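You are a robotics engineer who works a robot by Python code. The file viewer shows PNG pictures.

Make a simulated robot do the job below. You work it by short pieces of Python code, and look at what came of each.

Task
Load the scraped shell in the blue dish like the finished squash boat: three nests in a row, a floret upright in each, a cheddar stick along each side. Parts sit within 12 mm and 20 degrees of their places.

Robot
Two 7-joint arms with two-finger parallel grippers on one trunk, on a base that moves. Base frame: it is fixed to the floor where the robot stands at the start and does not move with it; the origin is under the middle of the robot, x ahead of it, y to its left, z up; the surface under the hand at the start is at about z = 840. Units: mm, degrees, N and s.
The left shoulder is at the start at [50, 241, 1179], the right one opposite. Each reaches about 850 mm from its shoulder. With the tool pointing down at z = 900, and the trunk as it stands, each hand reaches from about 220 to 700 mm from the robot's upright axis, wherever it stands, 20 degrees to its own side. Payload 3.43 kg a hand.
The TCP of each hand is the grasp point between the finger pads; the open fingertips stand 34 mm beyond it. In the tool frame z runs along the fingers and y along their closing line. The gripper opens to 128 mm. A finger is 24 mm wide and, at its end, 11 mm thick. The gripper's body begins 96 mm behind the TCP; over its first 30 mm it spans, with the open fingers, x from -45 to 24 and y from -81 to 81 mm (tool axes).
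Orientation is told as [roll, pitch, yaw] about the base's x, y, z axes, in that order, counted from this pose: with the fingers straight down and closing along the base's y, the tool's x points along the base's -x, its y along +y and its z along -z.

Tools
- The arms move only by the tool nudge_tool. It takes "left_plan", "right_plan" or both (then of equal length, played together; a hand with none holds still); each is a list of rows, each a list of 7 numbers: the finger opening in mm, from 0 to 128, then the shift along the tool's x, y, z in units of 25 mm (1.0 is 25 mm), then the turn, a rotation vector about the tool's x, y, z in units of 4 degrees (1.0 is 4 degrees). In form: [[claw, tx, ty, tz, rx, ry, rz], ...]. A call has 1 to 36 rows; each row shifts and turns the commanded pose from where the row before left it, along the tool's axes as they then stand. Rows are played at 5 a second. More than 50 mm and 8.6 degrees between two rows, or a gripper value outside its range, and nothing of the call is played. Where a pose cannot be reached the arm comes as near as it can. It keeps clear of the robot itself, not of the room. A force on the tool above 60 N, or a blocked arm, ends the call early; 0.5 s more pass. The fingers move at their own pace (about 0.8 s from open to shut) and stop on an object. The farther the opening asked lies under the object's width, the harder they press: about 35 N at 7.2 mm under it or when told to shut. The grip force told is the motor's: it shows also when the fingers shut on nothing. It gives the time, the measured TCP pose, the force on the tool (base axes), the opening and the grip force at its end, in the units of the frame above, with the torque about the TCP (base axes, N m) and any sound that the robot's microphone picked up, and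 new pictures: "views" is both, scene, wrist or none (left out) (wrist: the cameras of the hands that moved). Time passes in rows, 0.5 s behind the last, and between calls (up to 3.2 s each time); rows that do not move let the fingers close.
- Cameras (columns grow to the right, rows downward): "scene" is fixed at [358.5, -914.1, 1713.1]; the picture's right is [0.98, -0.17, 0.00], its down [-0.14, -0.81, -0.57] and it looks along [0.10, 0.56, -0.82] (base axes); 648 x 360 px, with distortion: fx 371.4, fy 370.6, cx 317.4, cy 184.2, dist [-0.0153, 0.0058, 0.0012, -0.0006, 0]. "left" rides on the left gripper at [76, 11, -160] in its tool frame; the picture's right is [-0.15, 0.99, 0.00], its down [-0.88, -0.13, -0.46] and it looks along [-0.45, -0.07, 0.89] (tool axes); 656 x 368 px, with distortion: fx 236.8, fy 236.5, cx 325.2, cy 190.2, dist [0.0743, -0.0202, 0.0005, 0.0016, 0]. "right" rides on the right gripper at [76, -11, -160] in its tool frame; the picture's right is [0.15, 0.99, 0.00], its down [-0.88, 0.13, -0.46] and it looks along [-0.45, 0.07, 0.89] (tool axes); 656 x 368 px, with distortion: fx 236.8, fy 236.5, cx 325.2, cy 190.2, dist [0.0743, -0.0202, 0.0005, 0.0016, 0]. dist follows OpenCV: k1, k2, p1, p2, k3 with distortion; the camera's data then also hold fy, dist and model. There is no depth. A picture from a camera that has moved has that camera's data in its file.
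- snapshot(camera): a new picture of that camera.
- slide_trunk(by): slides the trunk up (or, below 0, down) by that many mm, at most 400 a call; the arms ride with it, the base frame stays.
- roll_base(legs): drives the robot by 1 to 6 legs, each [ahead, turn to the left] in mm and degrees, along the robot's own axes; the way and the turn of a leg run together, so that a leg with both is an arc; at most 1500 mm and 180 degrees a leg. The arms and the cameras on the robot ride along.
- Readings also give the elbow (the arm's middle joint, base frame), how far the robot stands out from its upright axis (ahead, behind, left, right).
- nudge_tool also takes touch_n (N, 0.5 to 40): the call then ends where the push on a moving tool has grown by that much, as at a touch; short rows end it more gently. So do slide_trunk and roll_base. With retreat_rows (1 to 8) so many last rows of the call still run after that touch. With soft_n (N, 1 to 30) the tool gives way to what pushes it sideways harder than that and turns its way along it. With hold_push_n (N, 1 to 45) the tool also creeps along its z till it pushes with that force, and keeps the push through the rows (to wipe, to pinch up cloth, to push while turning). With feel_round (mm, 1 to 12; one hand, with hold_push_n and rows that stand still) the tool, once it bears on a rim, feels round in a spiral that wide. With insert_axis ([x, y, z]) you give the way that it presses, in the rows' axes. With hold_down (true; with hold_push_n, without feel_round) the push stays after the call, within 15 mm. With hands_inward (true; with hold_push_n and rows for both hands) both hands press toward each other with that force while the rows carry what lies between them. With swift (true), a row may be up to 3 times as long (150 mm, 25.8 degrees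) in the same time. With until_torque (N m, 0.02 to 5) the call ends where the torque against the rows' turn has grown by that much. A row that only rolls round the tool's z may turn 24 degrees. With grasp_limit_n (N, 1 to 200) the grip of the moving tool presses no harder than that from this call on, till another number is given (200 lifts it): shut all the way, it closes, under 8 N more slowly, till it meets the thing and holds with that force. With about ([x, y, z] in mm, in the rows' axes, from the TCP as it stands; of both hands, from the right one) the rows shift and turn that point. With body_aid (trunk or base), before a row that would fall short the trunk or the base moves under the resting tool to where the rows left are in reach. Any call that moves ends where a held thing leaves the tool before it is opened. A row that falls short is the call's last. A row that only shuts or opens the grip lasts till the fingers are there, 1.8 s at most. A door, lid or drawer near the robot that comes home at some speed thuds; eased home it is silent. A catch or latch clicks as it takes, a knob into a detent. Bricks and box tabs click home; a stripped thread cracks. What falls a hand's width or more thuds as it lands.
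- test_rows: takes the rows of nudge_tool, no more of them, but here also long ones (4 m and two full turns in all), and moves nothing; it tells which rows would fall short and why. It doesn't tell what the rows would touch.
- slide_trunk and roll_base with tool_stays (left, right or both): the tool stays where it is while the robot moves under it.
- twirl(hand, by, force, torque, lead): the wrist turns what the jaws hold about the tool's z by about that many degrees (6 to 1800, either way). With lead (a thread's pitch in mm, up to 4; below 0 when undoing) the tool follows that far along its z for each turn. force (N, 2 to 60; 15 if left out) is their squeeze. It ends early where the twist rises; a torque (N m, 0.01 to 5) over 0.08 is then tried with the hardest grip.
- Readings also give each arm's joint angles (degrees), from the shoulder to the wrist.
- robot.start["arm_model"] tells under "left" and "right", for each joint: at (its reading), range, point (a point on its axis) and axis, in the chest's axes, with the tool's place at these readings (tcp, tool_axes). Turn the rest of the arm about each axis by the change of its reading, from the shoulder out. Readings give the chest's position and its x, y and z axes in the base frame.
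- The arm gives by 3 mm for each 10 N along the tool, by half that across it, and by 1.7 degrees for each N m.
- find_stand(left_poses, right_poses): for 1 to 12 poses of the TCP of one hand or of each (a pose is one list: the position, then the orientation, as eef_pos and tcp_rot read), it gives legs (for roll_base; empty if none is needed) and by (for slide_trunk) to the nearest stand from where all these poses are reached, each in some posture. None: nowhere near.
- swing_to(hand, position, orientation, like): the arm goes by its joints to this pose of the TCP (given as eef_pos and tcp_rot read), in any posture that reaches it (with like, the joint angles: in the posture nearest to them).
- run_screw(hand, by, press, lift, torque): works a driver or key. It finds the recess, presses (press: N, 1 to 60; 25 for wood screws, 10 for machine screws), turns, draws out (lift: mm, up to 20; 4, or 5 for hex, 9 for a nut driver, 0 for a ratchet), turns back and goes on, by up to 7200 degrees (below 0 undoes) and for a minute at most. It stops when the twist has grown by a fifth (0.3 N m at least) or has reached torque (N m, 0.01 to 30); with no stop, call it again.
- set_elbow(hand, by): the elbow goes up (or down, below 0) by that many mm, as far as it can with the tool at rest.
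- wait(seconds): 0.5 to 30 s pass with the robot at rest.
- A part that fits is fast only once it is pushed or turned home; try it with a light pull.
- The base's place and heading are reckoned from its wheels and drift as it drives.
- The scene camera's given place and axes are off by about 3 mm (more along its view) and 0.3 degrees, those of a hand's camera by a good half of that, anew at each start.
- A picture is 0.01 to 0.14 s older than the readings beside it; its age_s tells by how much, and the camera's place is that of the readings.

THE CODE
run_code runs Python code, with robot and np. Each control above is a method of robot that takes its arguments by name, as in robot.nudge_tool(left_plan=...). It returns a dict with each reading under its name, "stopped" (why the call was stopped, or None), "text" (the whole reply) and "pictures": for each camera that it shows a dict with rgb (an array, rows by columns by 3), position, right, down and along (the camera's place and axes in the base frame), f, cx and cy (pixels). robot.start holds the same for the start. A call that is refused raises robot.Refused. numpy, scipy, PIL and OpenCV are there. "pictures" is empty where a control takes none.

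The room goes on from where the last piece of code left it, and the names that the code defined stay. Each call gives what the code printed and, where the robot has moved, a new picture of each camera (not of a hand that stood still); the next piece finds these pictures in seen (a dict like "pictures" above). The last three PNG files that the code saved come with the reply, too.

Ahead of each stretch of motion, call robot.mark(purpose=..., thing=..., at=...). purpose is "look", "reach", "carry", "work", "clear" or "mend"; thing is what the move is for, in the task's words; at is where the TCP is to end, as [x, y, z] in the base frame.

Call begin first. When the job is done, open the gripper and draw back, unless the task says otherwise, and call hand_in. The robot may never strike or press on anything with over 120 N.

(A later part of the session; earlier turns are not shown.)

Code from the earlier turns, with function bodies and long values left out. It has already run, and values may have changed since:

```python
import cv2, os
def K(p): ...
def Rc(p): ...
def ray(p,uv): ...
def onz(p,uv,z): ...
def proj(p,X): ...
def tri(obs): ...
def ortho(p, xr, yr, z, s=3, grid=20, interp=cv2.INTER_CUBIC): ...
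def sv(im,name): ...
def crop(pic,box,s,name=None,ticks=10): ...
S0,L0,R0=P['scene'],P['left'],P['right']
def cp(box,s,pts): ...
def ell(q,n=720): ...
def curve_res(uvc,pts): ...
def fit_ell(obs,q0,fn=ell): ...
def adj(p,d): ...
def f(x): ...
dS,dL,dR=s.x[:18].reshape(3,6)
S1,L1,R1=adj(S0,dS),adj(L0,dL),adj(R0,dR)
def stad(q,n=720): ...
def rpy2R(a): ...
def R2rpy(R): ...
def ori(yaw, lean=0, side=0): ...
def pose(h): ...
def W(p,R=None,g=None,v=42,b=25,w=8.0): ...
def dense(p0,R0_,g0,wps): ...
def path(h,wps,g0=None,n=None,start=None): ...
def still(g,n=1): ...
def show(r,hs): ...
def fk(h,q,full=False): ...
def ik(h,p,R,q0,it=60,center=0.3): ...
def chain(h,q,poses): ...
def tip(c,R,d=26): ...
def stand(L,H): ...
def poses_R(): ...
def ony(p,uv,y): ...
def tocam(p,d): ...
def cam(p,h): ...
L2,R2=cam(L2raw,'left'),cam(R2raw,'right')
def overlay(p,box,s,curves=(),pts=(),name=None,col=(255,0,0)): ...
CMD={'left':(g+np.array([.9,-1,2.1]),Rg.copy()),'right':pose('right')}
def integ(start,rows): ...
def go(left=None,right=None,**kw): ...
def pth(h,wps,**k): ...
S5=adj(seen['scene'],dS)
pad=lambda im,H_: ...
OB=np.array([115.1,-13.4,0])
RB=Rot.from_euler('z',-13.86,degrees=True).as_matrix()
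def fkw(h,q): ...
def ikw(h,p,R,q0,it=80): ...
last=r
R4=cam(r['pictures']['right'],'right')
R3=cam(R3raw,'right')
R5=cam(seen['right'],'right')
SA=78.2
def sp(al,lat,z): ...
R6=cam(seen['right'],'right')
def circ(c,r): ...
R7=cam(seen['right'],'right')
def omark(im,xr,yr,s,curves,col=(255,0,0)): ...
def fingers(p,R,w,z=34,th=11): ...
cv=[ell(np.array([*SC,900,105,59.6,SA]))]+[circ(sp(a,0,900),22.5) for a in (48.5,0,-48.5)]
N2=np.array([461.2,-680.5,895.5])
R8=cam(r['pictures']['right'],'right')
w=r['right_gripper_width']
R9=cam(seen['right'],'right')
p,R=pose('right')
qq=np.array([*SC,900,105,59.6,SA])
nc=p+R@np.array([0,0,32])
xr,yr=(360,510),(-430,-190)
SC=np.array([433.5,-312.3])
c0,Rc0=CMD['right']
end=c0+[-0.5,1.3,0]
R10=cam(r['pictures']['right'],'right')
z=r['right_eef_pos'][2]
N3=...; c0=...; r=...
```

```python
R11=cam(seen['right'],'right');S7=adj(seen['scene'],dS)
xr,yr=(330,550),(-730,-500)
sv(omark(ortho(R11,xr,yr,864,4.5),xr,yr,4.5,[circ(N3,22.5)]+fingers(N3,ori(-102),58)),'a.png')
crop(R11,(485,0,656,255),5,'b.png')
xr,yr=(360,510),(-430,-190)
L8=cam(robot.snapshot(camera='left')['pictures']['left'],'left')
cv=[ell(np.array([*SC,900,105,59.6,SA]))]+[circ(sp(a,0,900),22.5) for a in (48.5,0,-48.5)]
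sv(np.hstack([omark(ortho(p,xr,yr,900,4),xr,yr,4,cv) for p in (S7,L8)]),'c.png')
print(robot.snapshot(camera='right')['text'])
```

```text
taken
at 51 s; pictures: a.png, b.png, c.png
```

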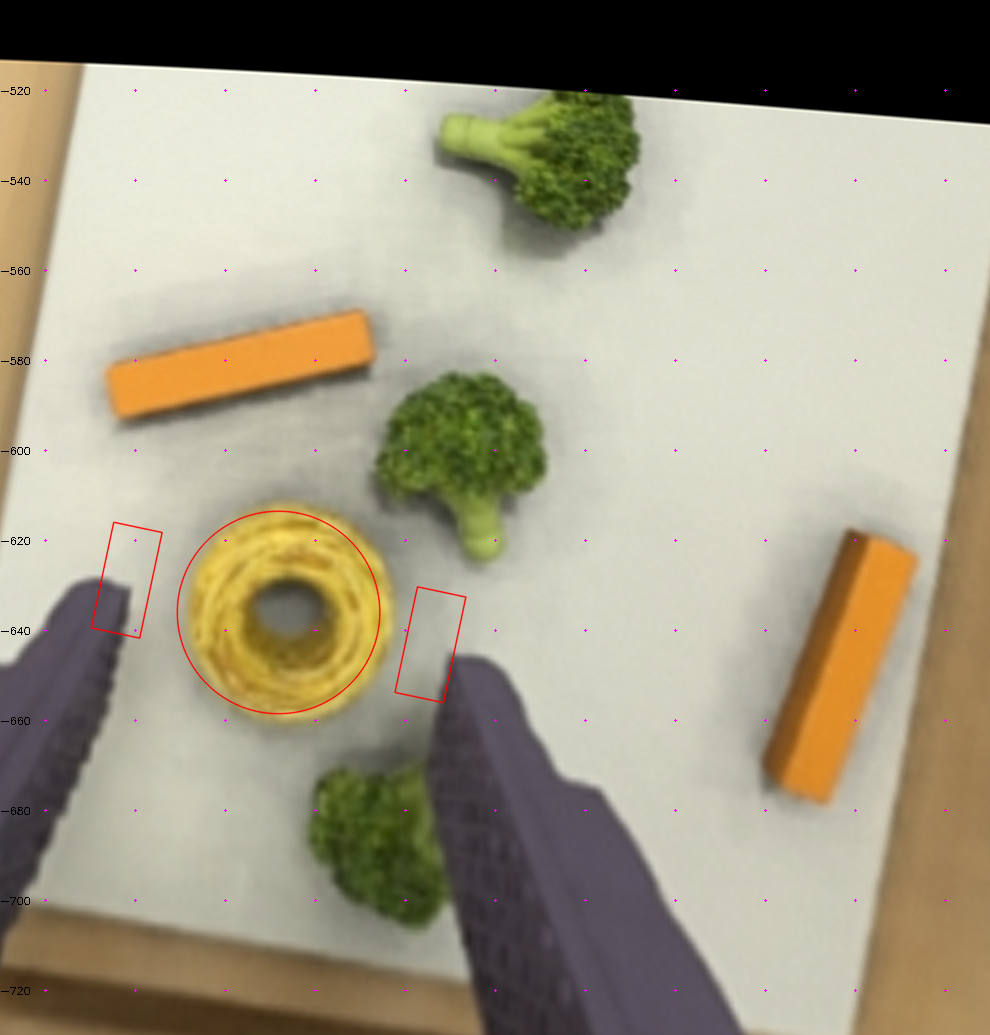

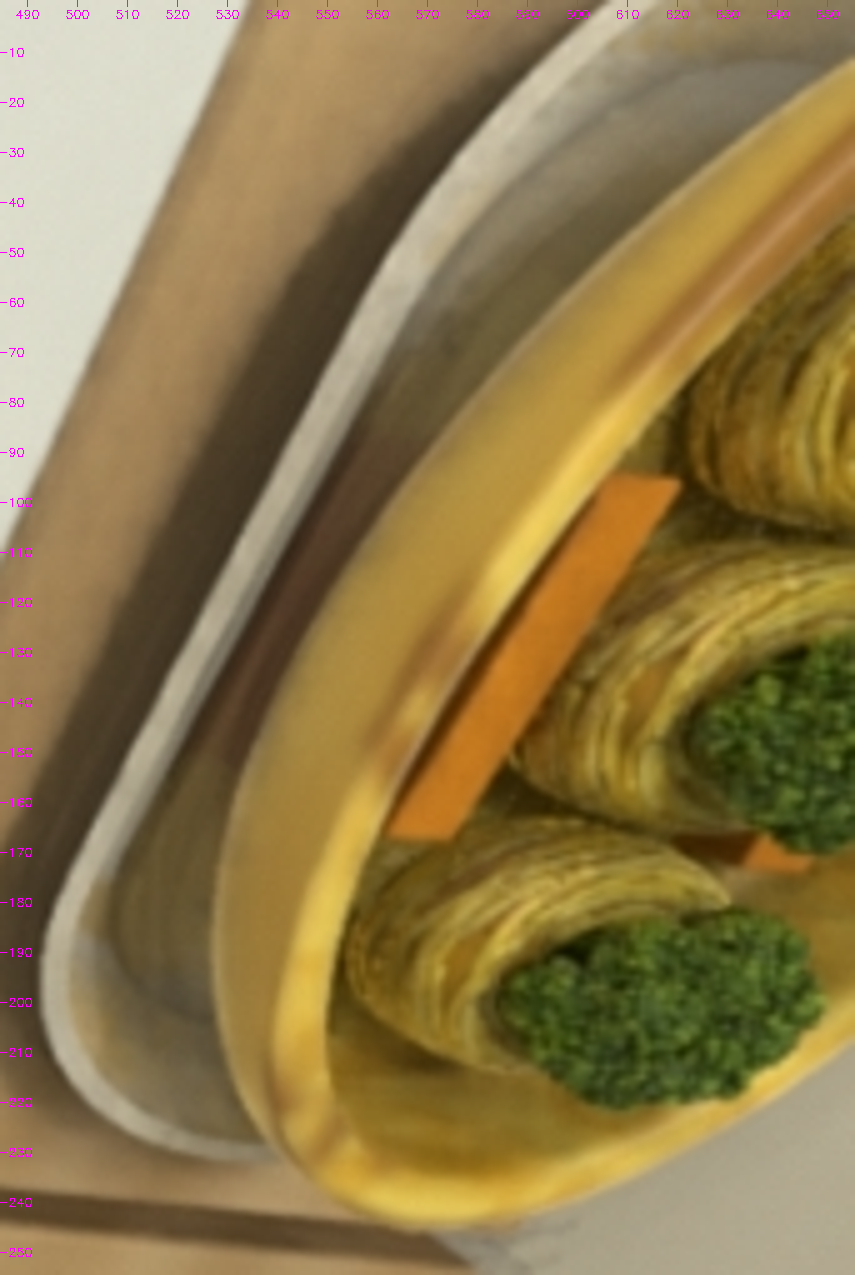

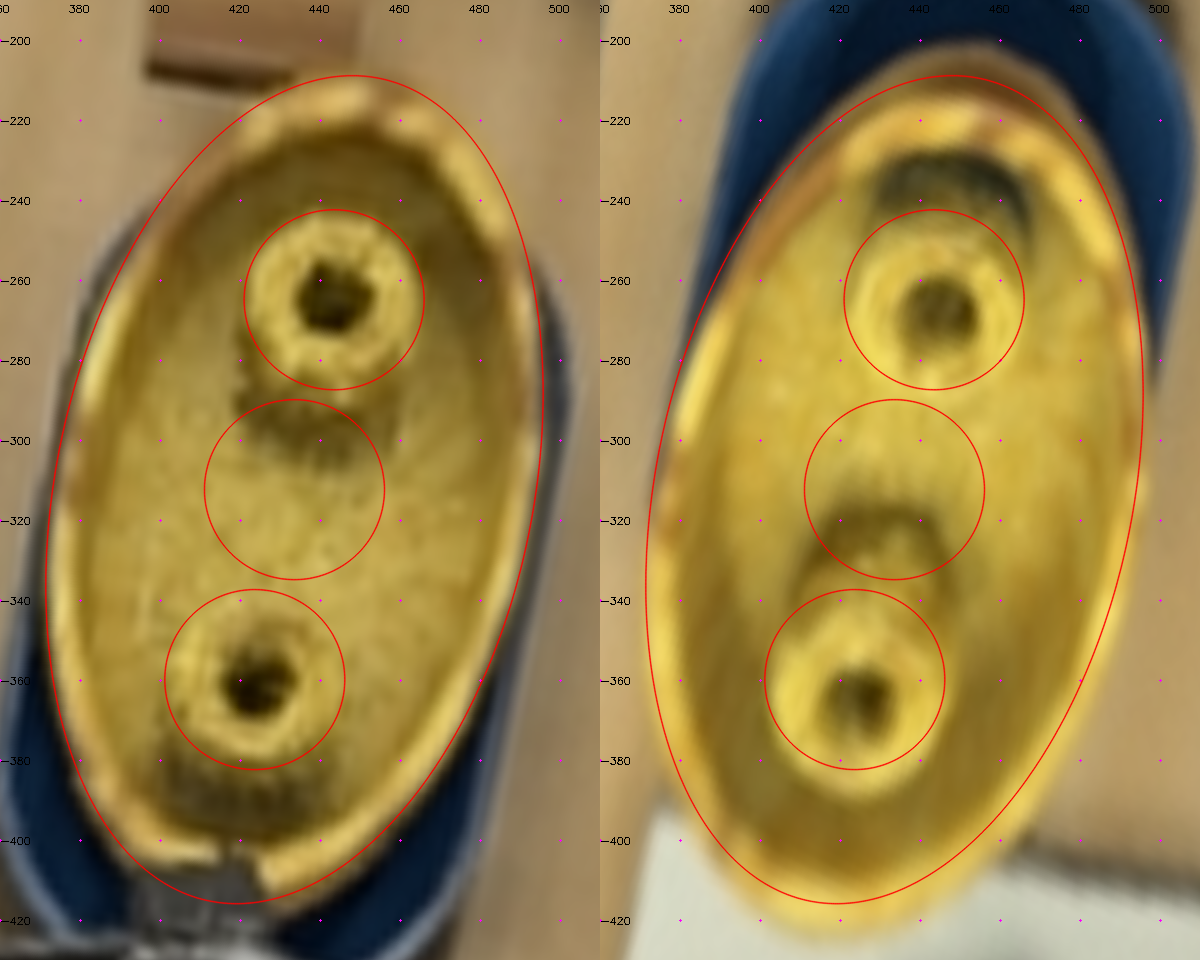

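```python
N3=np.array([393.7,-636,895.5])
r=go(right=pth('right',[W(N3+[0,0,22],v=11,b=5),W(N3,v=11)]))
r=go(right=still(30,1),grasp_limit_n=10,views='wrist');R12=cam(r['pictures']['right'],'right')
w=r['right_gripper_width']
if 39<w<48:
    tgt=sp(0,0,957)
    rows=pth('right',[W(N3+[0,0,85],v=22,b=40),W(tgt+[0,0,23],ori(SA-180),b=20),W(tgt,v=12)])
    robot.mark(purpose='carry',thing='nest',at=list(sp(0,0,925)))
    r=go(right=rows)
sv(R12['rgb'],'a.png')
R13=cam(r['pictures']['right'],'right') if r['pictures'] else None
```

```text
t 51.9 stopped None
right [395.3, -635.2, 895.5] [0.1, -0.5, -101.6] F [0.5, -0.1, -0.4] M [0.02, 0.0, 0.03] w 57.5 gf 0.0 q [79.2, 79.5, -87.3, 84.8, -91.7, 82.0, -86.9]
  > right joints allow a turn about the tool's z of: [250.0, -80.0]
  err right [1.6 0.8 0. ] [-0.5  0.   0.4]
t 53.4 stopped None
right [395.2, -635.3, 895.3] [-0.1, -0.4, -101.7] F [0.3, 0.4, -0.4] M [0.02, -0.01, 0.0] w 43.1 gf 9.8 q [79.2, 79.5, -87.3, 84.8, -91.7, 82.0, -86.7]
  > right joints allow a turn about the tool's z of: [250.0, -80.0]
  err right [ 1.5  0.7 -0.2] [-0.4  0.2  0.3]
t 56.8 stopped None
right [436.4, -313.4, 953.9] [0.1, -0.1, -101.8] F [0.8, -0.1, -0.8] M [0.0, 0.01, 0.02] w 43.1 gf 9.7 q [84.9, 54.1, -82.1, 121.1, -90.8, 94.9, -25.3]
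  > right joints allow a turn about the tool's z of: [190.0, -140.0]
  err right [ 2.9 -1.1 -3.1] [-0.1 -0.1  0. ]
at 57 s; pictures: scene, right, a.png
```

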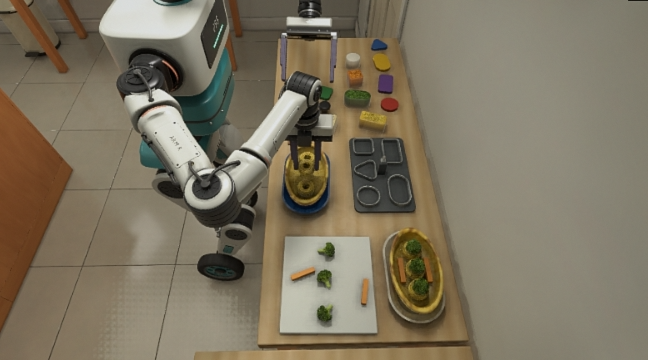

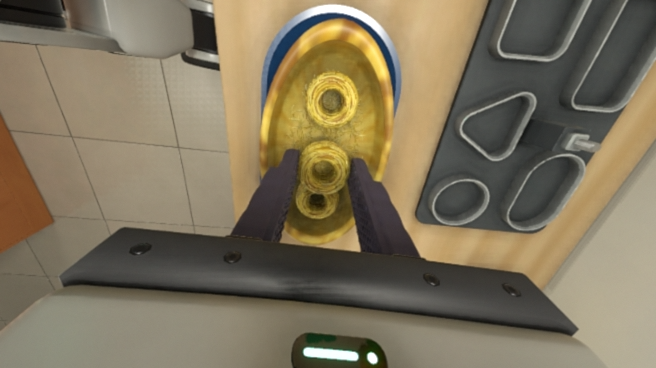

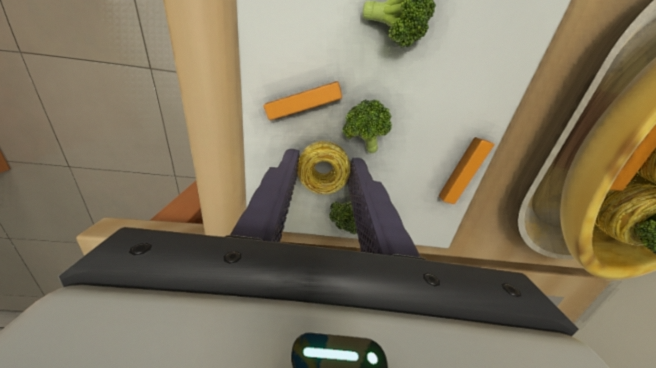

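```python
# camera-to-tool transform from the start readings
TC={}
for h,pp in (('left',L0),('right',R0)):
    Rt=rpy2R(robot.start[h+'_tcp_rot']);pt=np.array(robot.start[h+'_eef_pos'])
    TC[h]=(Rt.T@(np.array(pp['position'])-pt),Rc(pp)@Rt)
def snap(h):
    r=robot.snapshot(camera=h);raw=r['pictures'][h]
    if h=='scene':return adj(raw,dS)
    R=Rc(raw).T@TC[h][1];p=np.array(raw['position'])-R@TC[h][0]
    c=cam(raw,h);c['tcp']=(p,R);return c
CMD['right']=(CMD['right'][0]+[1.5,0.3,0],CMD['right'][1])
R13=snap('right');p,R=R13['tcp'];print(p,R2rpy(R),CMD['right'][0])
nc=p+R@np.array([0,0,32])
overlay(R13,(250,10,410,255),5,[ell(np.array([*SC,900,105,59.6,SA])),circ(nc,22.5),circ(nc+[0,0,8],9)]+[circ(sp(a,0,z),rr) for a in(49,-49) for z,rr in ((893,22.5),(902,9))],[],'a.png')
xr,yr=(360,510),(-430,-190)
sv(omark(ortho(R13,xr,yr,900,4),xr,yr,4,cv),'b.png')
```

```text
[ 436.79860292 -313.59532321  954.90986943] [ 3.85435155e-02 -1.84713643e-02 -1.01755046e+02] [ 435. -312.  957.]
at 57 s; pictures: a.png, b.png
```

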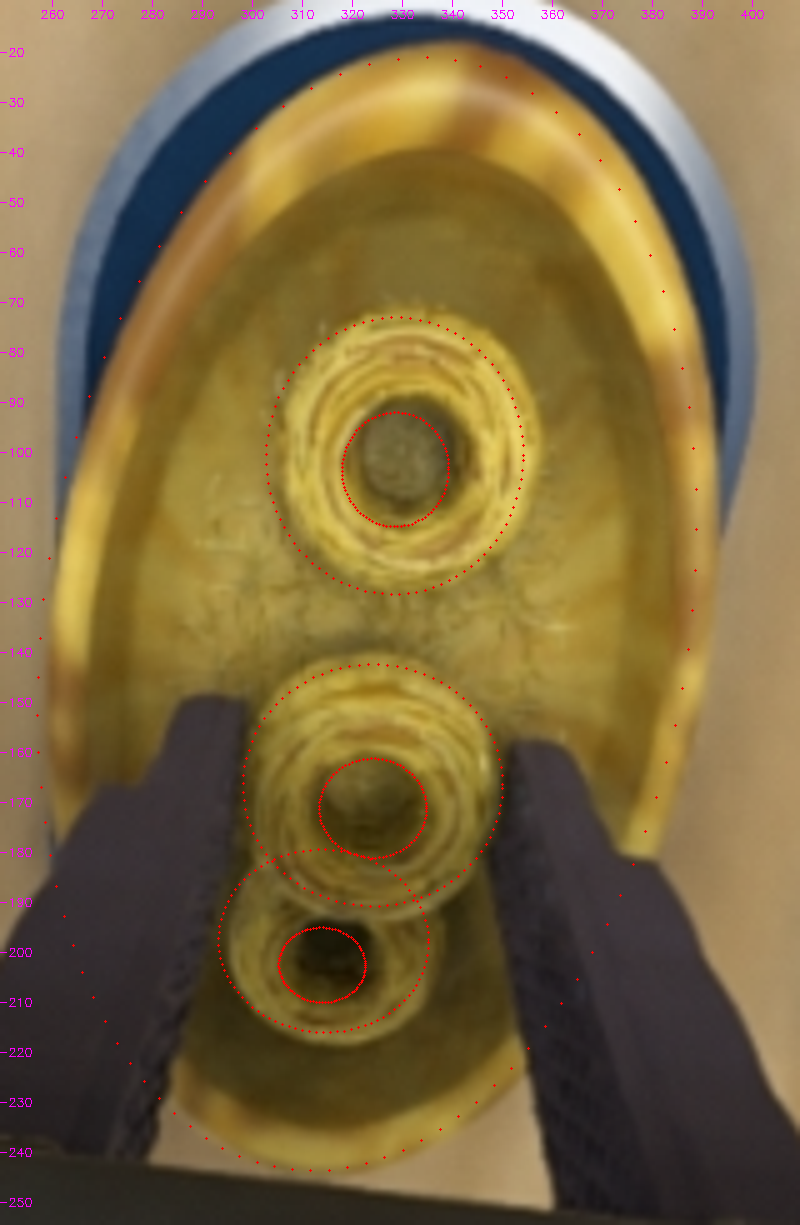

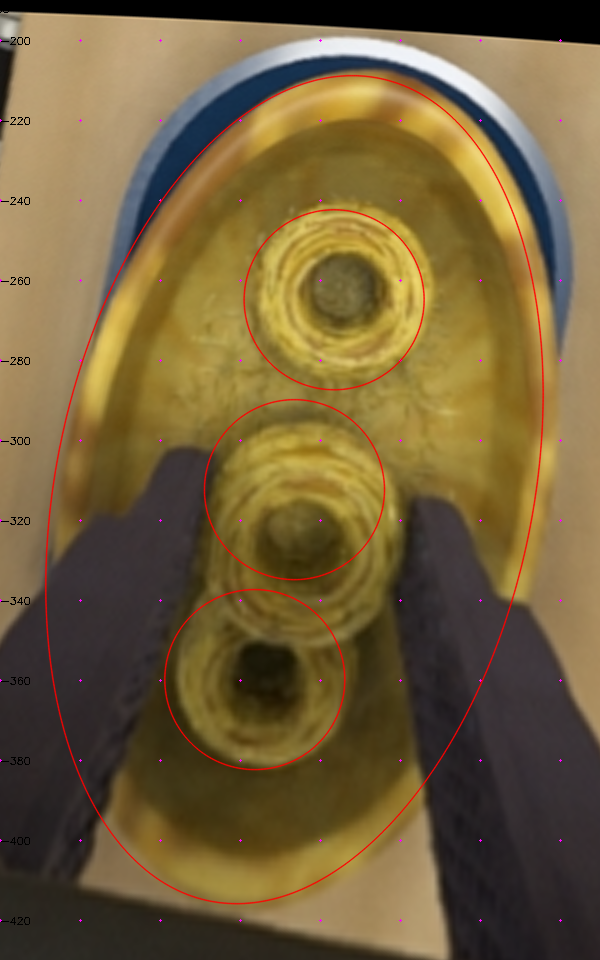

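```python
c0,Rc0=CMD['right']
end=c0+[-0.2,1.3,0]
r=go(right=pth('right',[W([end[0],end[1],945],v=5,b=3),W([end[0],end[1],915],v=4)]),touch_n=2.5)
z=r['right_eef_pos'][2]
CMD['right']=(np.array([end[0],end[1],z]),Rc0)
```

```text
t 59.2 stopped stopped in row 10 (right hand): the force on the tool changed by as much as was asked; the commanded pose now lies on the row's line, as far along as the tool got
right [434.7, -310.8, 924.2] [0.1, -0.1, -101.8] F [0.3, -0.3, 0.7] M [-0.01, -0.01, -0.03] w 43.1 gf 9.9 q [82.5, 53.9, -85.5, 121.2, -94.8, 91.0, -25.0]
  > right joints allow a turn about the tool's z of: [190.0, -140.0]
  > stopped in row 10 (right hand): the force on the tool changed by as much as was asked; the commanded pose now lies on the row's line, as far along as the tool got
  err right [0. 0. 0.] [0. 0. 0.]
at 59 s; pictures: scene, right
```

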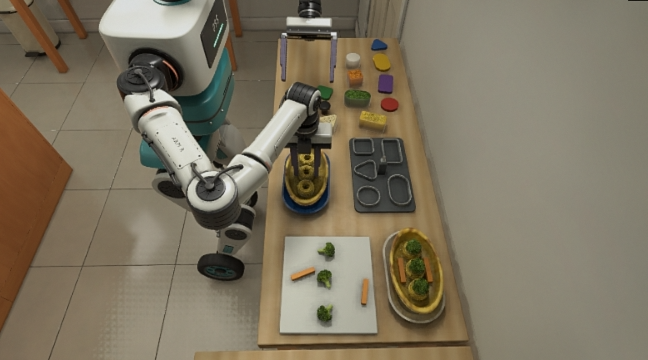

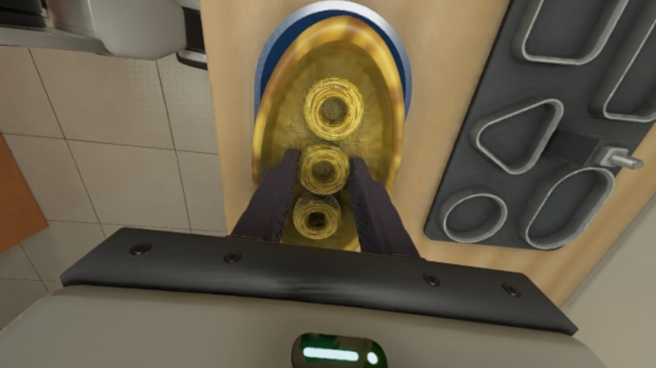

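```python
R14=cam(seen['right'],'right')
def recam(p):  # views taken before the fingertip correction
    q=dict(p);q['position']=np.array(p['position'])+ori(-30)@np.array([0.9,1.1,0]);return q
R4c=recam(R4)
VW={'R3':R3,'R5':R5,'R7':R7,'R8':R8,'R9':R9,'R11':R11,'R12':R12,'L2':L2}
FC={'F1':np.array([448,-534,864.]),'F2':np.array([431,-605,864.]),'F3':np.array([416,-683,864.])}
BOX={}
for fn,c in FC.items():
    tiles=[]
    for vn,v in VW.items():
        uv=proj(v,c);b=(int(uv[0])-40,int(uv[1])-40,int(uv[0])+40,int(uv[1])+40);BOX[fn,vn]=b
        im=crop(v,b,5,ticks=0);cv2.putText(im,vn,(5,20),0,0.6,(255,0,0),2);tiles.append(im)
    sv(np.vstack([np.hstack(tiles[:4]),np.hstack(tiles[4:])]),fn+'.png')
for vn,v in VW.items():print(vn,np.round(v['position']))
```

```text
R3 [ 431. -542. 1125.]
R5 [ 428. -544. 1054.]
R7 [ 391. -656. 1099.]
R8 [ 392. -651. 1057.]
R9 [ 350. -356. 1103.]
R11 [ 398. -559. 1097.]
R12 [ 401. -559. 1056.]
L2 [ 469.  -92. 1237.]
at 59 s; pictures: F1.png, F2.png, F3.png
```

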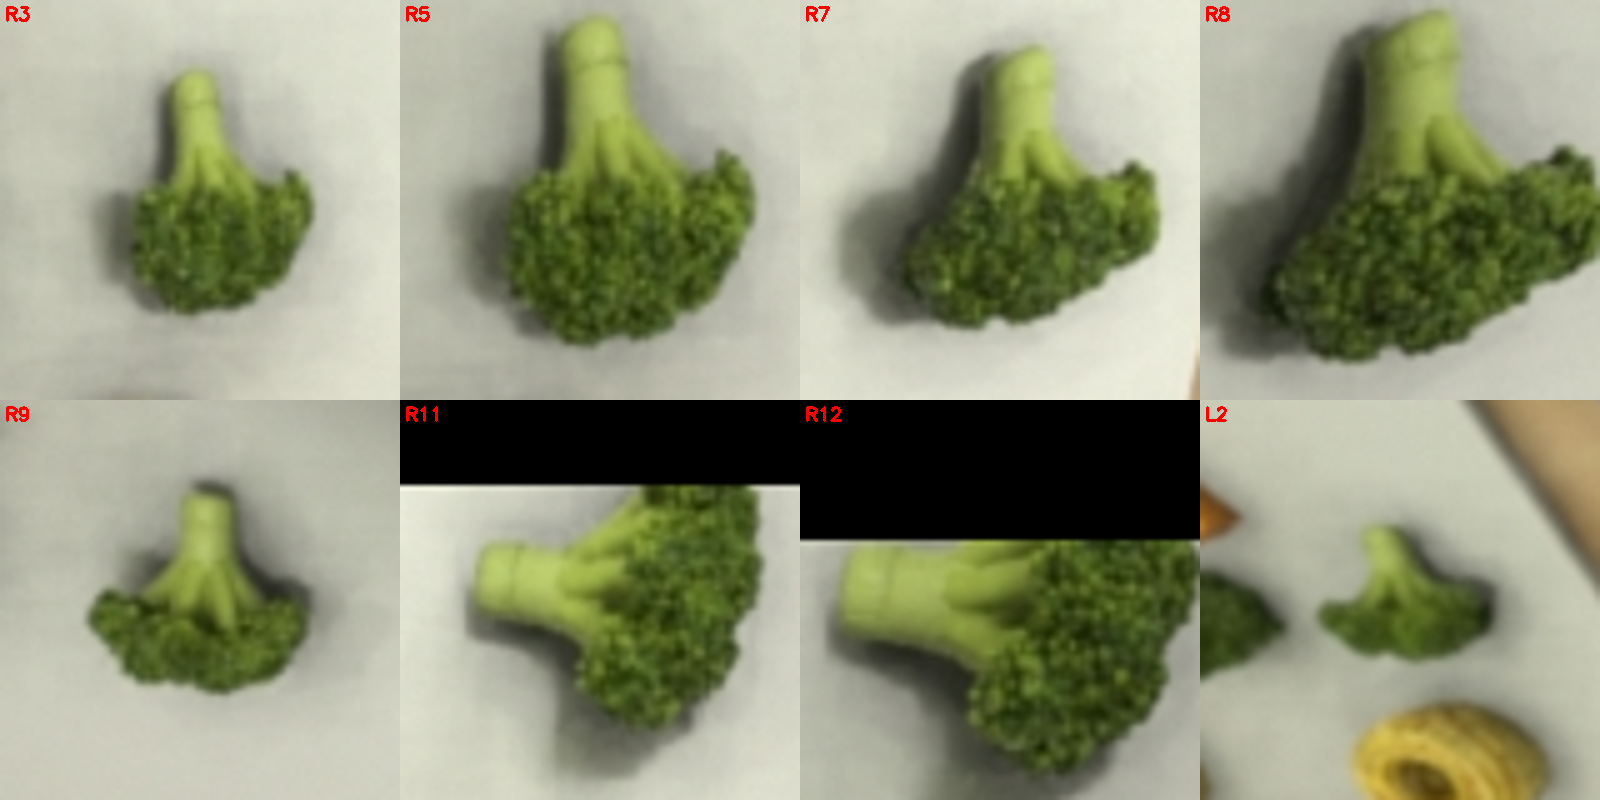

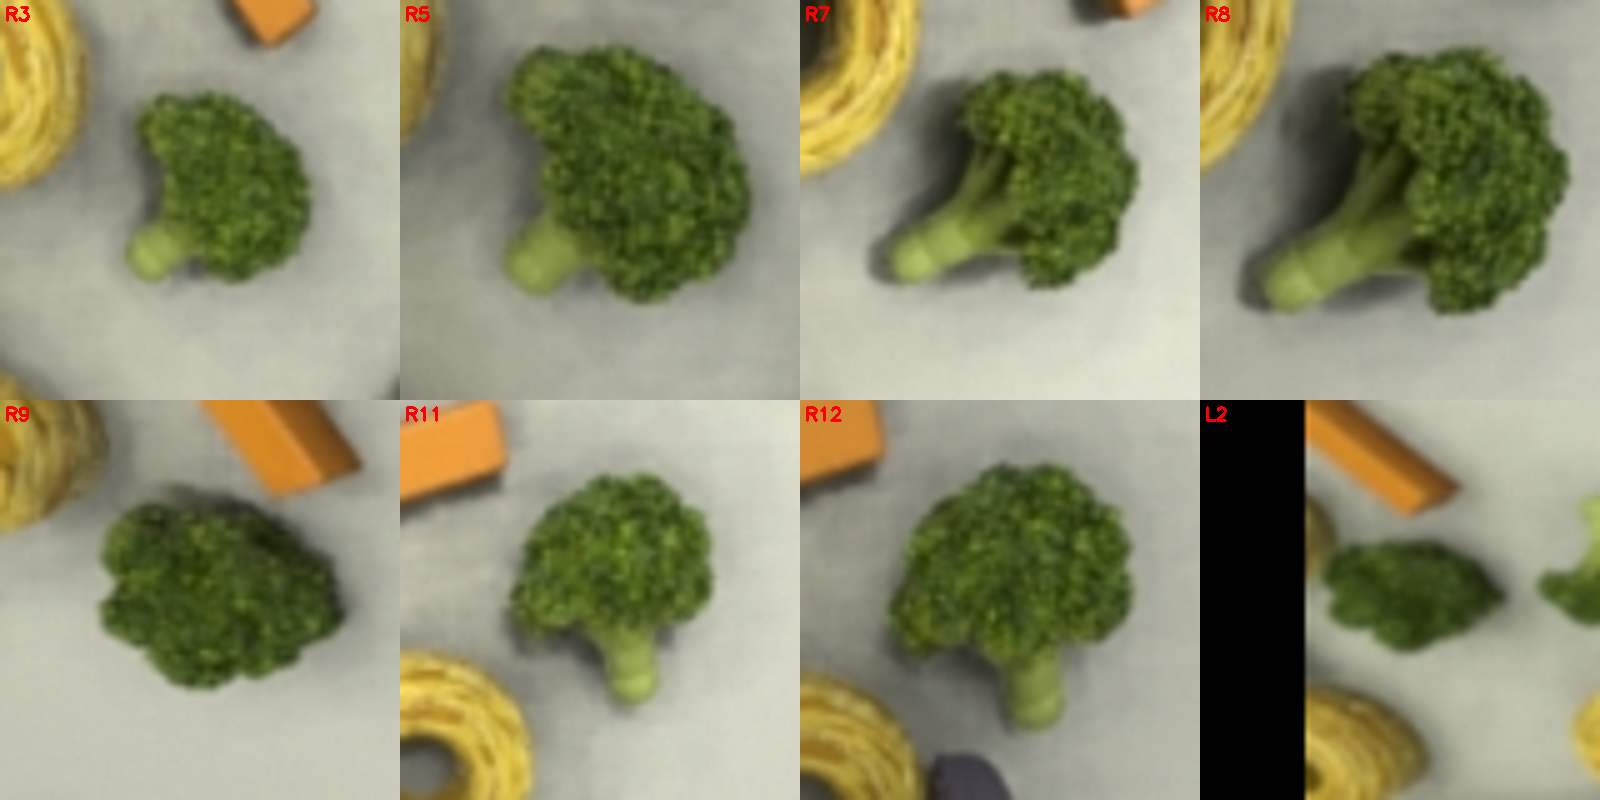

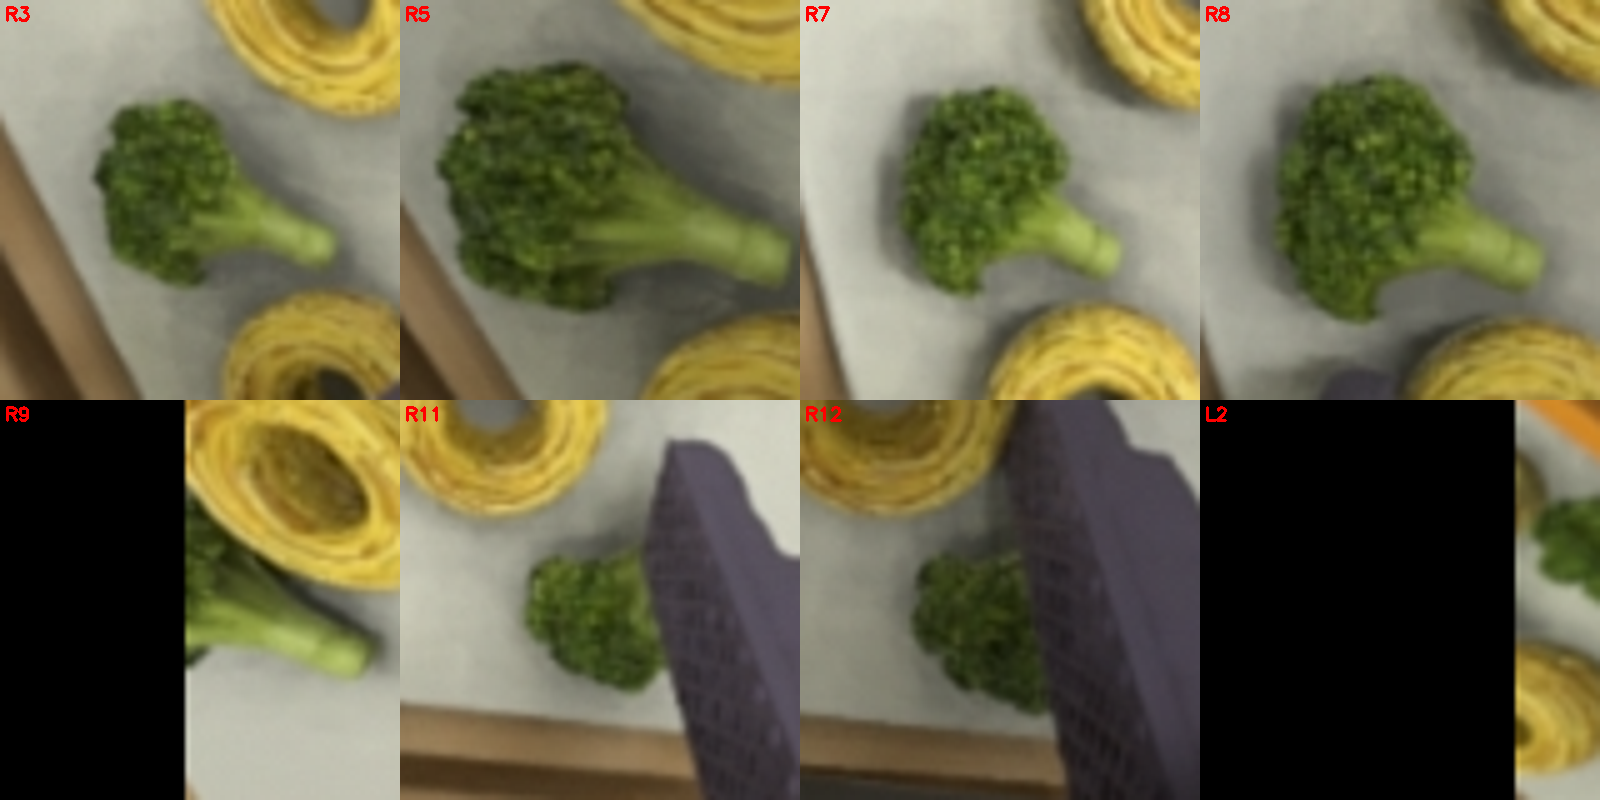

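```python
from scipy import ndimage as ndi
def gmask(v):
    a=cv2.resize(v['rgb'],None,fx=3,fy=3,interpolation=cv2.INTER_CUBIC).astype(float)
    r,g,b=a[...,0],a[...,1],a[...,2]
    m=((g-b)/(g+12)>0.27)&(g>r*1.0)
    return ndi.binary_fill_holes(ndi.binary_closing(m,iterations=2))
use={'F1':['R3','R5','R7','R8','R9','R6','R10','L2','S'],'F2':['R3','R5','R7','R8','R9','R11','R12','R10','L2','S'],'F3':['R3','R5','R7','R8','S','R1']}
VW.update(R6=R6,R10=R10,S=S7,R1=R1)
MK={k:gmask(v) for k,v in VW.items()}
HULL={};tiles=[]
for fn,c in FC.items():
    ax=np.arange(-32,33,1.);az=np.arange(849,895,1.)
    X,Y,Z=np.meshgrid(c[0]+ax,c[1]+ax,az,indexing='ij');V=np.c_[X.ravel(),Y.ravel(),Z.ravel()]
    miss=np.zeros(len(V))
    for vn in use[fn]:
        uv=(proj(VW[vn],V)+.5)*3-.5;m=MK[vn]
        dist=ndi.distance_transform_edt(~m)/3*np.linalg.norm(VW[vn]['position']-c)/VW[vn]['f']
        ins=(uv[:,0]>=0)&(uv[:,1]>=0)&(uv[:,0]<m.shape[1]-1)&(uv[:,1]<m.shape[0]-1)
        d=np.zeros(len(V));d[ins]=dist[uv[ins,1].round().astype(int),uv[ins,0].round().astype(int)]
        miss+=d**2
    occ=(miss<2.5).reshape(X.shape);lab,n=ndi.label(occ);occ=lab==(np.argmax(np.bincount(lab.ravel())[1:])+1)
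    Vh=V[occ.ravel()];HULL[fn]=Vh
    hd={'F1':-3,'F2':102,'F3':226}[fn];u=np.array([np.cos(np.radians(hd)),np.sin(np.radians(hd)),0]);w=np.array([-u[1],u[0],0])
    A=np.c_[(Vh-c)@u,(Vh-c)@w,Vh[:,2]]
    print(fn,'along',A[:,0].min().round(),A[:,0].max().round())
    for s0 in np.arange(-26,24,4):
        m=(A[:,0]>=s0)&(A[:,0]<s0+4)
        if m.sum()>5: print('  ',s0+2,'lat %.1f [%.0f %.0f]'%(A[m,1].mean(),A[m,1].min(),A[m,1].max()),'z %.1f [%.0f %.0f]'%(A[m,2].mean(),A[m,2].min(),A[m,2].max()))
    im=np.full((800,450,3),255,np.uint8)
    for a in A:
        cv2.circle(im,(int(225+a[0]*6),int(200-a[1]*6)),3,(0,120,0),-1);cv2.circle(im,(int(225+a[0]*6),int(750-(a[2]-850.5)*6)),3,(0,120,0),-1)
    cv2.line(im,(0,750),(450,750),(0,0,0));tiles.append(im)
sv(np.hstack(tiles),'a.png')
```

```text
F1 along 6.0 12.0
   4 lat 5.0 [4 5] z 886.8 [885 888]
   8 lat 11.0 [4 18] z 874.8 [860 887]
   12 lat 13.2 [8 18] z 870.0 [860 881]
F2 along -4.0 17.0
   -4 lat 8.9 [5 16] z 863.7 [853 877]
   0 lat 10.1 [3 18] z 863.3 [849 882]
   4 lat 9.1 [1 18] z 864.0 [849 883]
   8 lat 8.3 [-1 17] z 863.6 [849 882]
   12 lat 7.1 [-2 15] z 860.0 [849 879]
   16 lat 6.1 [-1 12] z 856.6 [850 868]
F3 along -23.0 19.0
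   -24 lat 4.0 [2 6] z 857.4 [853 860]
   -20 lat 3.1 [-3 7] z 857.8 [849 870]
   -16 lat 2.1 [-3 8] z 859.6 [849 875]
   -12 lat 1.7 [-5 8] z 861.4 [849 879]
   -8 lat 0.6 [-12 11] z 863.6 [849 883]
   -4 lat -0.6 [-16 13] z 869.3 [849 894]
   0 lat 0.3 [-18 18] z 870.3 [849 894]
   4 lat 1.0 [-18 20] z 867.8 [849 893]
   8 lat -0.3 [-18 20] z 865.8 [849 888]
   12 lat 0.9 [-15 17] z 863.1 [849 881]
   16 lat 1.0 [-12 14] z 860.9 [849 876]
   20 lat 0.1 [-7 8] z 861.5 [855 868]
at 59 s; pictures: a.png
```

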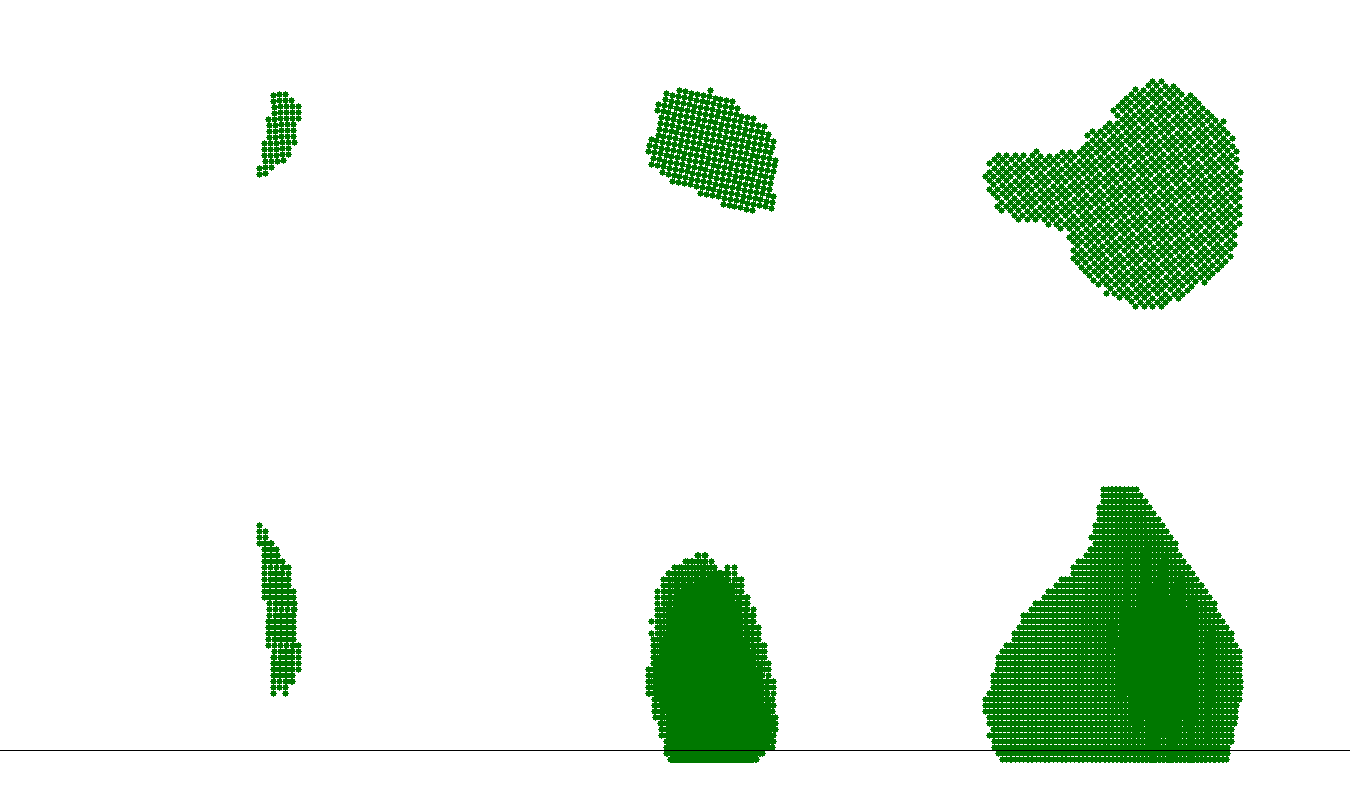

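```python
VW['S']=S5;MK['S']=gmask(S5);tiles=[]
for fn,c in FC.items():
    ax=np.arange(-32,33,1.);az=np.arange(849,895,1.)
    X,Y,Z=np.meshgrid(c[0]+ax,c[1]+ax,az,indexing='ij');V=np.c_[X.ravel(),Y.ravel(),Z.ravel()]
    miss=np.zeros(len(V))
    for vn in use[fn]:
        uv=(proj(VW[vn],V)+.5)*3-.5;m=MK[vn]
        dist=ndi.distance_transform_edt(~m)/3*np.linalg.norm(VW[vn]['position']-c)/VW[vn]['f']
        ins=(uv[:,0]>=0)&(uv[:,1]>=0)&(uv[:,0]<m.shape[1]-1)&(uv[:,1]<m.shape[0]-1)
        d=np.zeros(len(V));d[ins]=dist[uv[ins,1].round().astype(int),uv[ins,0].round().astype(int)]
        miss+=d**2
    occ=(miss<3).reshape(X.shape);lab,n=ndi.label(occ);occ=lab==(np.argmax(np.bincount(lab.ravel())[1:])+1)
    Vh=V[occ.ravel()];HULL[fn]=Vh
    hd={'F1':-3,'F2':102,'F3':226}[fn];u=np.array([np.cos(np.radians(hd)),np.sin(np.radians(hd)),0]);w=np.array([-u[1],u[0],0])
    A=np.c_[(Vh-c)@u,(Vh-c)@w,Vh[:,2]]
    print(fn,'along',A[:,0].min().round(),A[:,0].max().round())
    for s0 in np.arange(-26,24,4):
        m=(A[:,0]>=s0)&(A[:,0]<s0+4)
        if m.sum()>5: print('  ',s0+2,'lat %.1f [%.0f %.0f]'%(A[m,1].mean(),A[m,1].min(),A[m,1].max()),'z %.1f [%.0f %.0f]'%(A[m,2].mean(),A[m,2].min(),A[m,2].max()))
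    im=np.full((800,450,3),255,np.uint8)
    for a in A:
        cv2.circle(im,(int(225+a[0]*6),int(200-a[1]*6)),3,(0,120,0),-1);cv2.circle(im,(int(225+a[0]*6),int(750-(a[2]-850.5)*6)),3,(0,120,0),-1)
    cv2.line(im,(0,750),(450,750),(0,0,0));tiles.append(im)
sv(np.hstack(tiles),'a.png')
def T3(fn,d): return tri([(VW[k],cp(BOX[fn,k],5,uv)) for k,uv in d.items()])
for fn,nm,d in [('F1','ring',dict(R3=(196,102),R5=(196,65),R7=(220,88),R8=(214,62),R9=(207,117))),
 ('F1','branch',dict(R3=(198,150),R5=(198,125),R7=(216,140),R8=(208,125),R9=(207,165))),
 ('F1','crown',dict(R3=(220,245),R5=(228,250),R7=(232,245),R8=(235,255),R9=(200,238))),
 ('F2','ring',dict(R3=(152,250),R5=(142,260),R7=(128,252),R8=(105,278),R11=(232,275),R12=(235,295))),
 ('F2','crown',dict(R3=(230,180),R5=(235,168),R7=(260,170),R8=(270,172),R9=(220,195),R11=(212,155),R12=(212,160))),
 ('F3','ring',dict(R3=(305,242),R5=(345,250),R7=(295,248),R8=(312,260),R9=(325,245))),
 ('F3','crown',dict(R3=(163,190),R5=(135,185),R7=(175,182),R8=(168,190)))]:
    X,rs=T3(fn,d);print(fn,nm,X.round(1),np.abs(rs).max())
```

```text
F1 along -22.0 19.0
   -24 lat 2.5 [1 4] z 857.4 [855 860]
   -20 lat 3.0 [-1 7] z 856.6 [850 864]
   -16 lat 3.0 [-2 7] z 857.8 [851 865]
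   -12 lat 2.3 [-4 7] z 859.3 [851 869]
   -8 lat 0.8 [-12 9] z 862.8 [851 882]
   -4 lat -1.5 [-16 11] z 868.5 [849 889]
   0 lat -0.0 [-18 20] z 868.4 [849 890]
   4 lat 1.1 [-18 20] z 866.8 [849 890]
   8 lat 0.8 [-18 19] z 865.7 [849 887]
   12 lat 0.9 [-15 18] z 863.8 [849 882]
   16 lat 0.3 [-12 14] z 861.8 [849 876]
   20 lat -2.3 [-8 4] z 861.0 [852 870]
F2 along -23.0 21.0
   -24 lat -2.1 [-3 1] z 854.7 [851 856]
   -20 lat -1.6 [-6 2] z 856.1 [849 866]
   -16 lat -1.8 [-6 3] z 858.1 [849 869]
   -12 lat -1.8 [-9 3] z 859.1 [849 873]
   -8 lat -1.4 [-10 6] z 860.3 [849 877]
   -4 lat -0.7 [-14 16] z 862.5 [849 880]
   0 lat 1.1 [-15 18] z 863.9 [849 883]
   4 lat 0.9 [-16 19] z 865.3 [849 886]
   8 lat 0.3 [-16 17] z 866.6 [849 889]
   12 lat 0.2 [-16 15] z 866.7 [849 889]
   16 lat -0.4 [-14 13] z 864.2 [850 883]
   20 lat -1.9 [-11 8] z 861.9 [853 871]
F3 along -23.0 20.0
   -24 lat 3.7 [2 6] z 857.9 [853 863]
   -20 lat 3.1 [-3 7] z 857.9 [849 870]
   -16 lat 2.2 [-3 8] z 859.6 [849 875]
   -12 lat 1.7 [-5 8] z 861.4 [849 879]
   -8 lat 0.5 [-13 11] z 864.1 [849 883]
   -4 lat -1.0 [-16 13] z 870.1 [849 894]
   0 lat 0.2 [-18 18] z 870.4 [849 894]
   4 lat 1.0 [-18 20] z 867.8 [849 893]
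   8 lat -0.2 [-18 20] z 865.8 [849 888]
   12 lat 1.0 [-15 18] z 863.0 [849 882]
   16 lat 1.2 [-12 14] z 860.5 [849 876]
   20 lat 0.2 [-7 10] z 860.4 [853 868]
F1 ring [ 430.6 -529.5  859.3] 1.4
F1 branch [ 438.4 -531.7  862. ] 1.1
F1 crown [ 454.3 -533.7  869.3] 1.0
F2 ring [ 435.7 -619.7  861.6] 1.6
F2 crown [ 429.3 -596.3  869. ] 2.6
F3 ring [ 429.1 -670.1  860.4] 1.9
F3 crown [ 410.8 -685.8  869.3] 0.9
at 59 s; pictures: a.png
```

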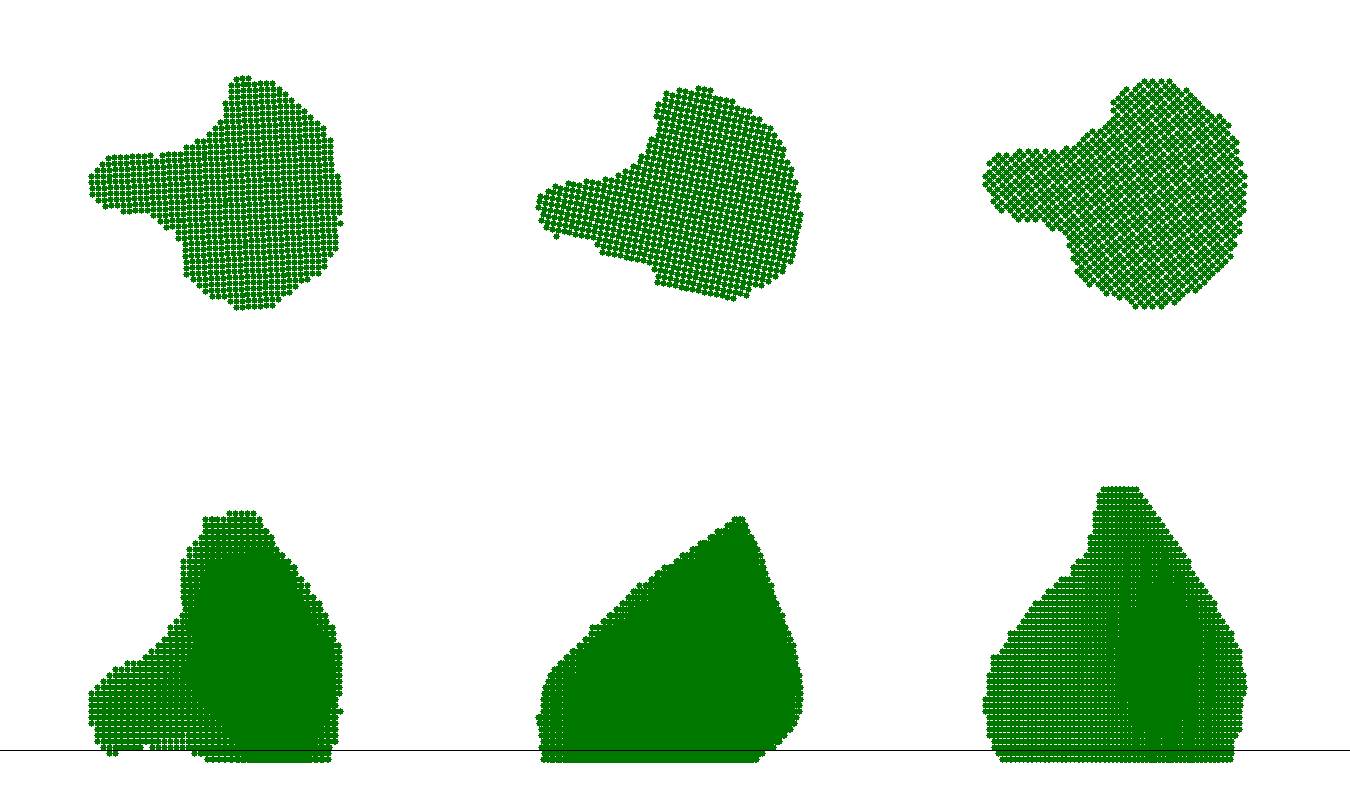

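```python
FL={'F1':(np.array([454.3,-533.5,869.]),-8),'F2':(np.array([429.8,-597,869.]),104-360),'F3':(np.array([410.8,-685.8,869.]),222-360)}
ALPHA=20
OFFC=np.array([2.,0,27.])   # crown centre in the tool frame (camera on the stem side)
def at(c,R,off=None): return np.array(c,float)-R@(OFFC if off is None else off)
plan=[('F1',30,-49,-102),('F3',40,0,-102),('F2',35,49,-275)]
q=np.array(last['right_joint angles']);p0,R0_=CMD['right'];allp=[]
for fn,lp,al,yp in plan:
    c,hd=FL[fn];Ra=ori(hd,lp);Rb=ori(yp,lp-(90-ALPHA))
    allp+=[(fn+' pre',at(c+[0,0,80],Ra),Ra),(fn,at(c,Ra),Ra),(fn+' up',at(c+[0,0,90],Ra),Ra),('over',at(sp(al,0,960),Rb),Rb),('place',at(sp(al,0,912),Rb),Rb),('off',at(sp(al,0,960),Rb),Rb)]
chain('right',q,[(n,RB.T@(p-OB),RB.T@R) for n,p,R in allp])
for k in (5,11,17):
    rows=[];st=CMD['right']
    rows=pth('right',[W(st[0]+[0,0,50],v=400)]+[W(p,R,v=400,w=60,b=0) for n,p,R in allp[:k]],n=36)
    try: print(k,robot.test_rows(right_plan=rows)['text'])
    except robot.Refused as e: print(k,e)
```

```text
F1 pre [  96.   43. -105.   53.  -78.  114. -171.] 2.2 5.4 [ 288. -438. 1201.]
F1 [  86.   42. -101.   50.  -83.  108. -171.] 0.1 6.6 [ 293. -432. 1157.]
F1 up [  98.   43. -107.   53.  -77.  114. -171.] 3.9 5.6 [ 288. -438. 1208.]
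over [ 116.   25. -122.  115.  -83.  102.  -11.] 0.0 0.0 [ 312. -357. 1297.]
place [ 111.   23. -126.  114.  -88.   98.   -8.] 0.0 0.0 [ 326. -347. 1271.]
off [ 119.   23. -125.  115.  -81.   99.  -11.] 0.0 0.0 [ 310. -350. 1308.]
F3 pre [  96.   82. -105.   50.  -43.   84.  -93.] 0.0 0.0 [ 112. -545. 1180.]
F3 [  73.   78.  -94.   44.  -36.   78. -102.] 0.0 0.0 [ 129. -540. 1153.]
F3 up [ 82.  82. -85.  50. -49.  87. -90.] 0.0 0.0 [ 110. -546. 1172.]
over [ 109.   28. -109.  115.  -83.  104.  -10.] 0.0 0.0 [ 318. -368. 1267.]
place [ 110.   24. -120.  114.  -85.   93.   -8.] 0.0 0.0 [ 325. -350. 1270.]
off [ 118.   24. -119.  115.  -78.   95.  -11.] 0.0 0.0 [ 310. -353. 1305.]
F2 pre [ 105.   77. -110.  119. -123.   93.  105.] 0.0 0.0 [ 137. -539. 1196.]
F2 [  85.   75. -103.  116. -133.   85.  110.] 0.0 0.0 [ 147. -536. 1166.]
F2 up [  94.   77.  -95.  119. -124.   96.  102.] 0.0 0.0 [ 136. -539. 1183.]
over [ 88.  68. -88. 115. -62.  69. 123.] 0.0 0.0 [ 185. -521. 1175.]
place [ 81.  67. -89. 115. -66.  64. 120.] 0.0 0.0 [ 186. -519. 1158.]
off [ 86.  68. -86. 115. -63.  70. 124.] 0.0 0.0 [ 185. -520. 1171.]
5 right hand would fall short: row 17, 18 (row 17: joint 6, 7 at its end (1 is at the shoulder); short by 26.0 mm and 2.0 degrees; another posture of the arm reaches the last pose; with body_aid the robot looks for a place from which the rows are in reach)
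11 right hand would fall short: row 12, 13 (row 12: joint 6, 7 at its end (1 is at the shoulder); short by 4.0 mm and 1.0 degrees; another posture of the arm reaches the last pose; with body_aid the robot looks for a place from which the rows are in reach)
17 right hand would fall short: row 10 (row 10: joint 6, 7 at its end (1 is at the shoulder); short by 10.0 mm and 2.0 degrees; another posture of the arm reaches the last pose; with body_aid the robot looks for a place from which the rows are in reach)
at 59 s; pictures: scene
```

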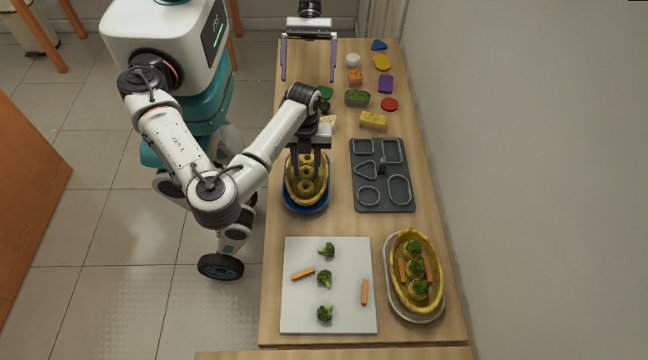

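```python
c0=CMD['right'][0]
c,hd=FL['F3'];Ra=ori(hd,40);g=at(c,Ra);pre=g-Ra[:,2]*25+[0,0,25]
rows=pth('right',[W(c0+[0,0,50],g=50,v=18,b=25),W(pre+[0,0,40],ori(hd,37),g=54,b=30),W(pre,Ra,v=18)],g0=50)
Rb=ori(-102,-30)
chk=path('right',[W(g,v=400),W(g+[0,0,80],v=400),W(at(sp(-49,0,965),Rb),Rb,v=400,w=40),W(at(sp(-49,0,910),Rb),v=400)],start=integ(CMD['right'],rows),g0=54,n=14)
t=robot.test_rows(right_plan=rows+chk)['text'];print(len(rows),t)
if 'short' not in t:
    robot.mark(purpose='clear',thing='nest',at=list(c0+[0,0,50]))
    r=go(right=still(50,2))
    robot.mark(purpose='reach',thing='floret',at=list(g))
    r=go(right=rows)
```

```text
16 every row is in reach
t 60.0 stopped None
right [434.7, -310.8, 924.2] [0.1, -0.1, -101.8] F [0.0, 0.0, -1.2] M [0.03, 0.01, -0.02] w 50.5 gf 0.1 q [82.4, 53.9, -85.5, 121.2, -94.8, 91.0, -25.0]
  > right joints allow a turn about the tool's z of: [190.0, -140.0]
  err right [-0.1 -0.1  0. ] [-0.1 -0.1  0. ]
t 64.0 stopped None
right [385.1, -710.7, 934.4] [0.6, 39.9, -137.5] F [-0.1, -0.6, 0.0] M [0.05, -0.01, -0.01] w 54.1 gf 0.1 q [68.8, 79.8, -78.6, 43.4, -45.5, 84.6, -98.6]
  > right joints allow a turn about the tool's z of: [270.0, -70.0]
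  err right [ 0.3 -1.5  1.9] [-0.4 -0.2  0.1]
at 64 s; pictures: scene, right
```

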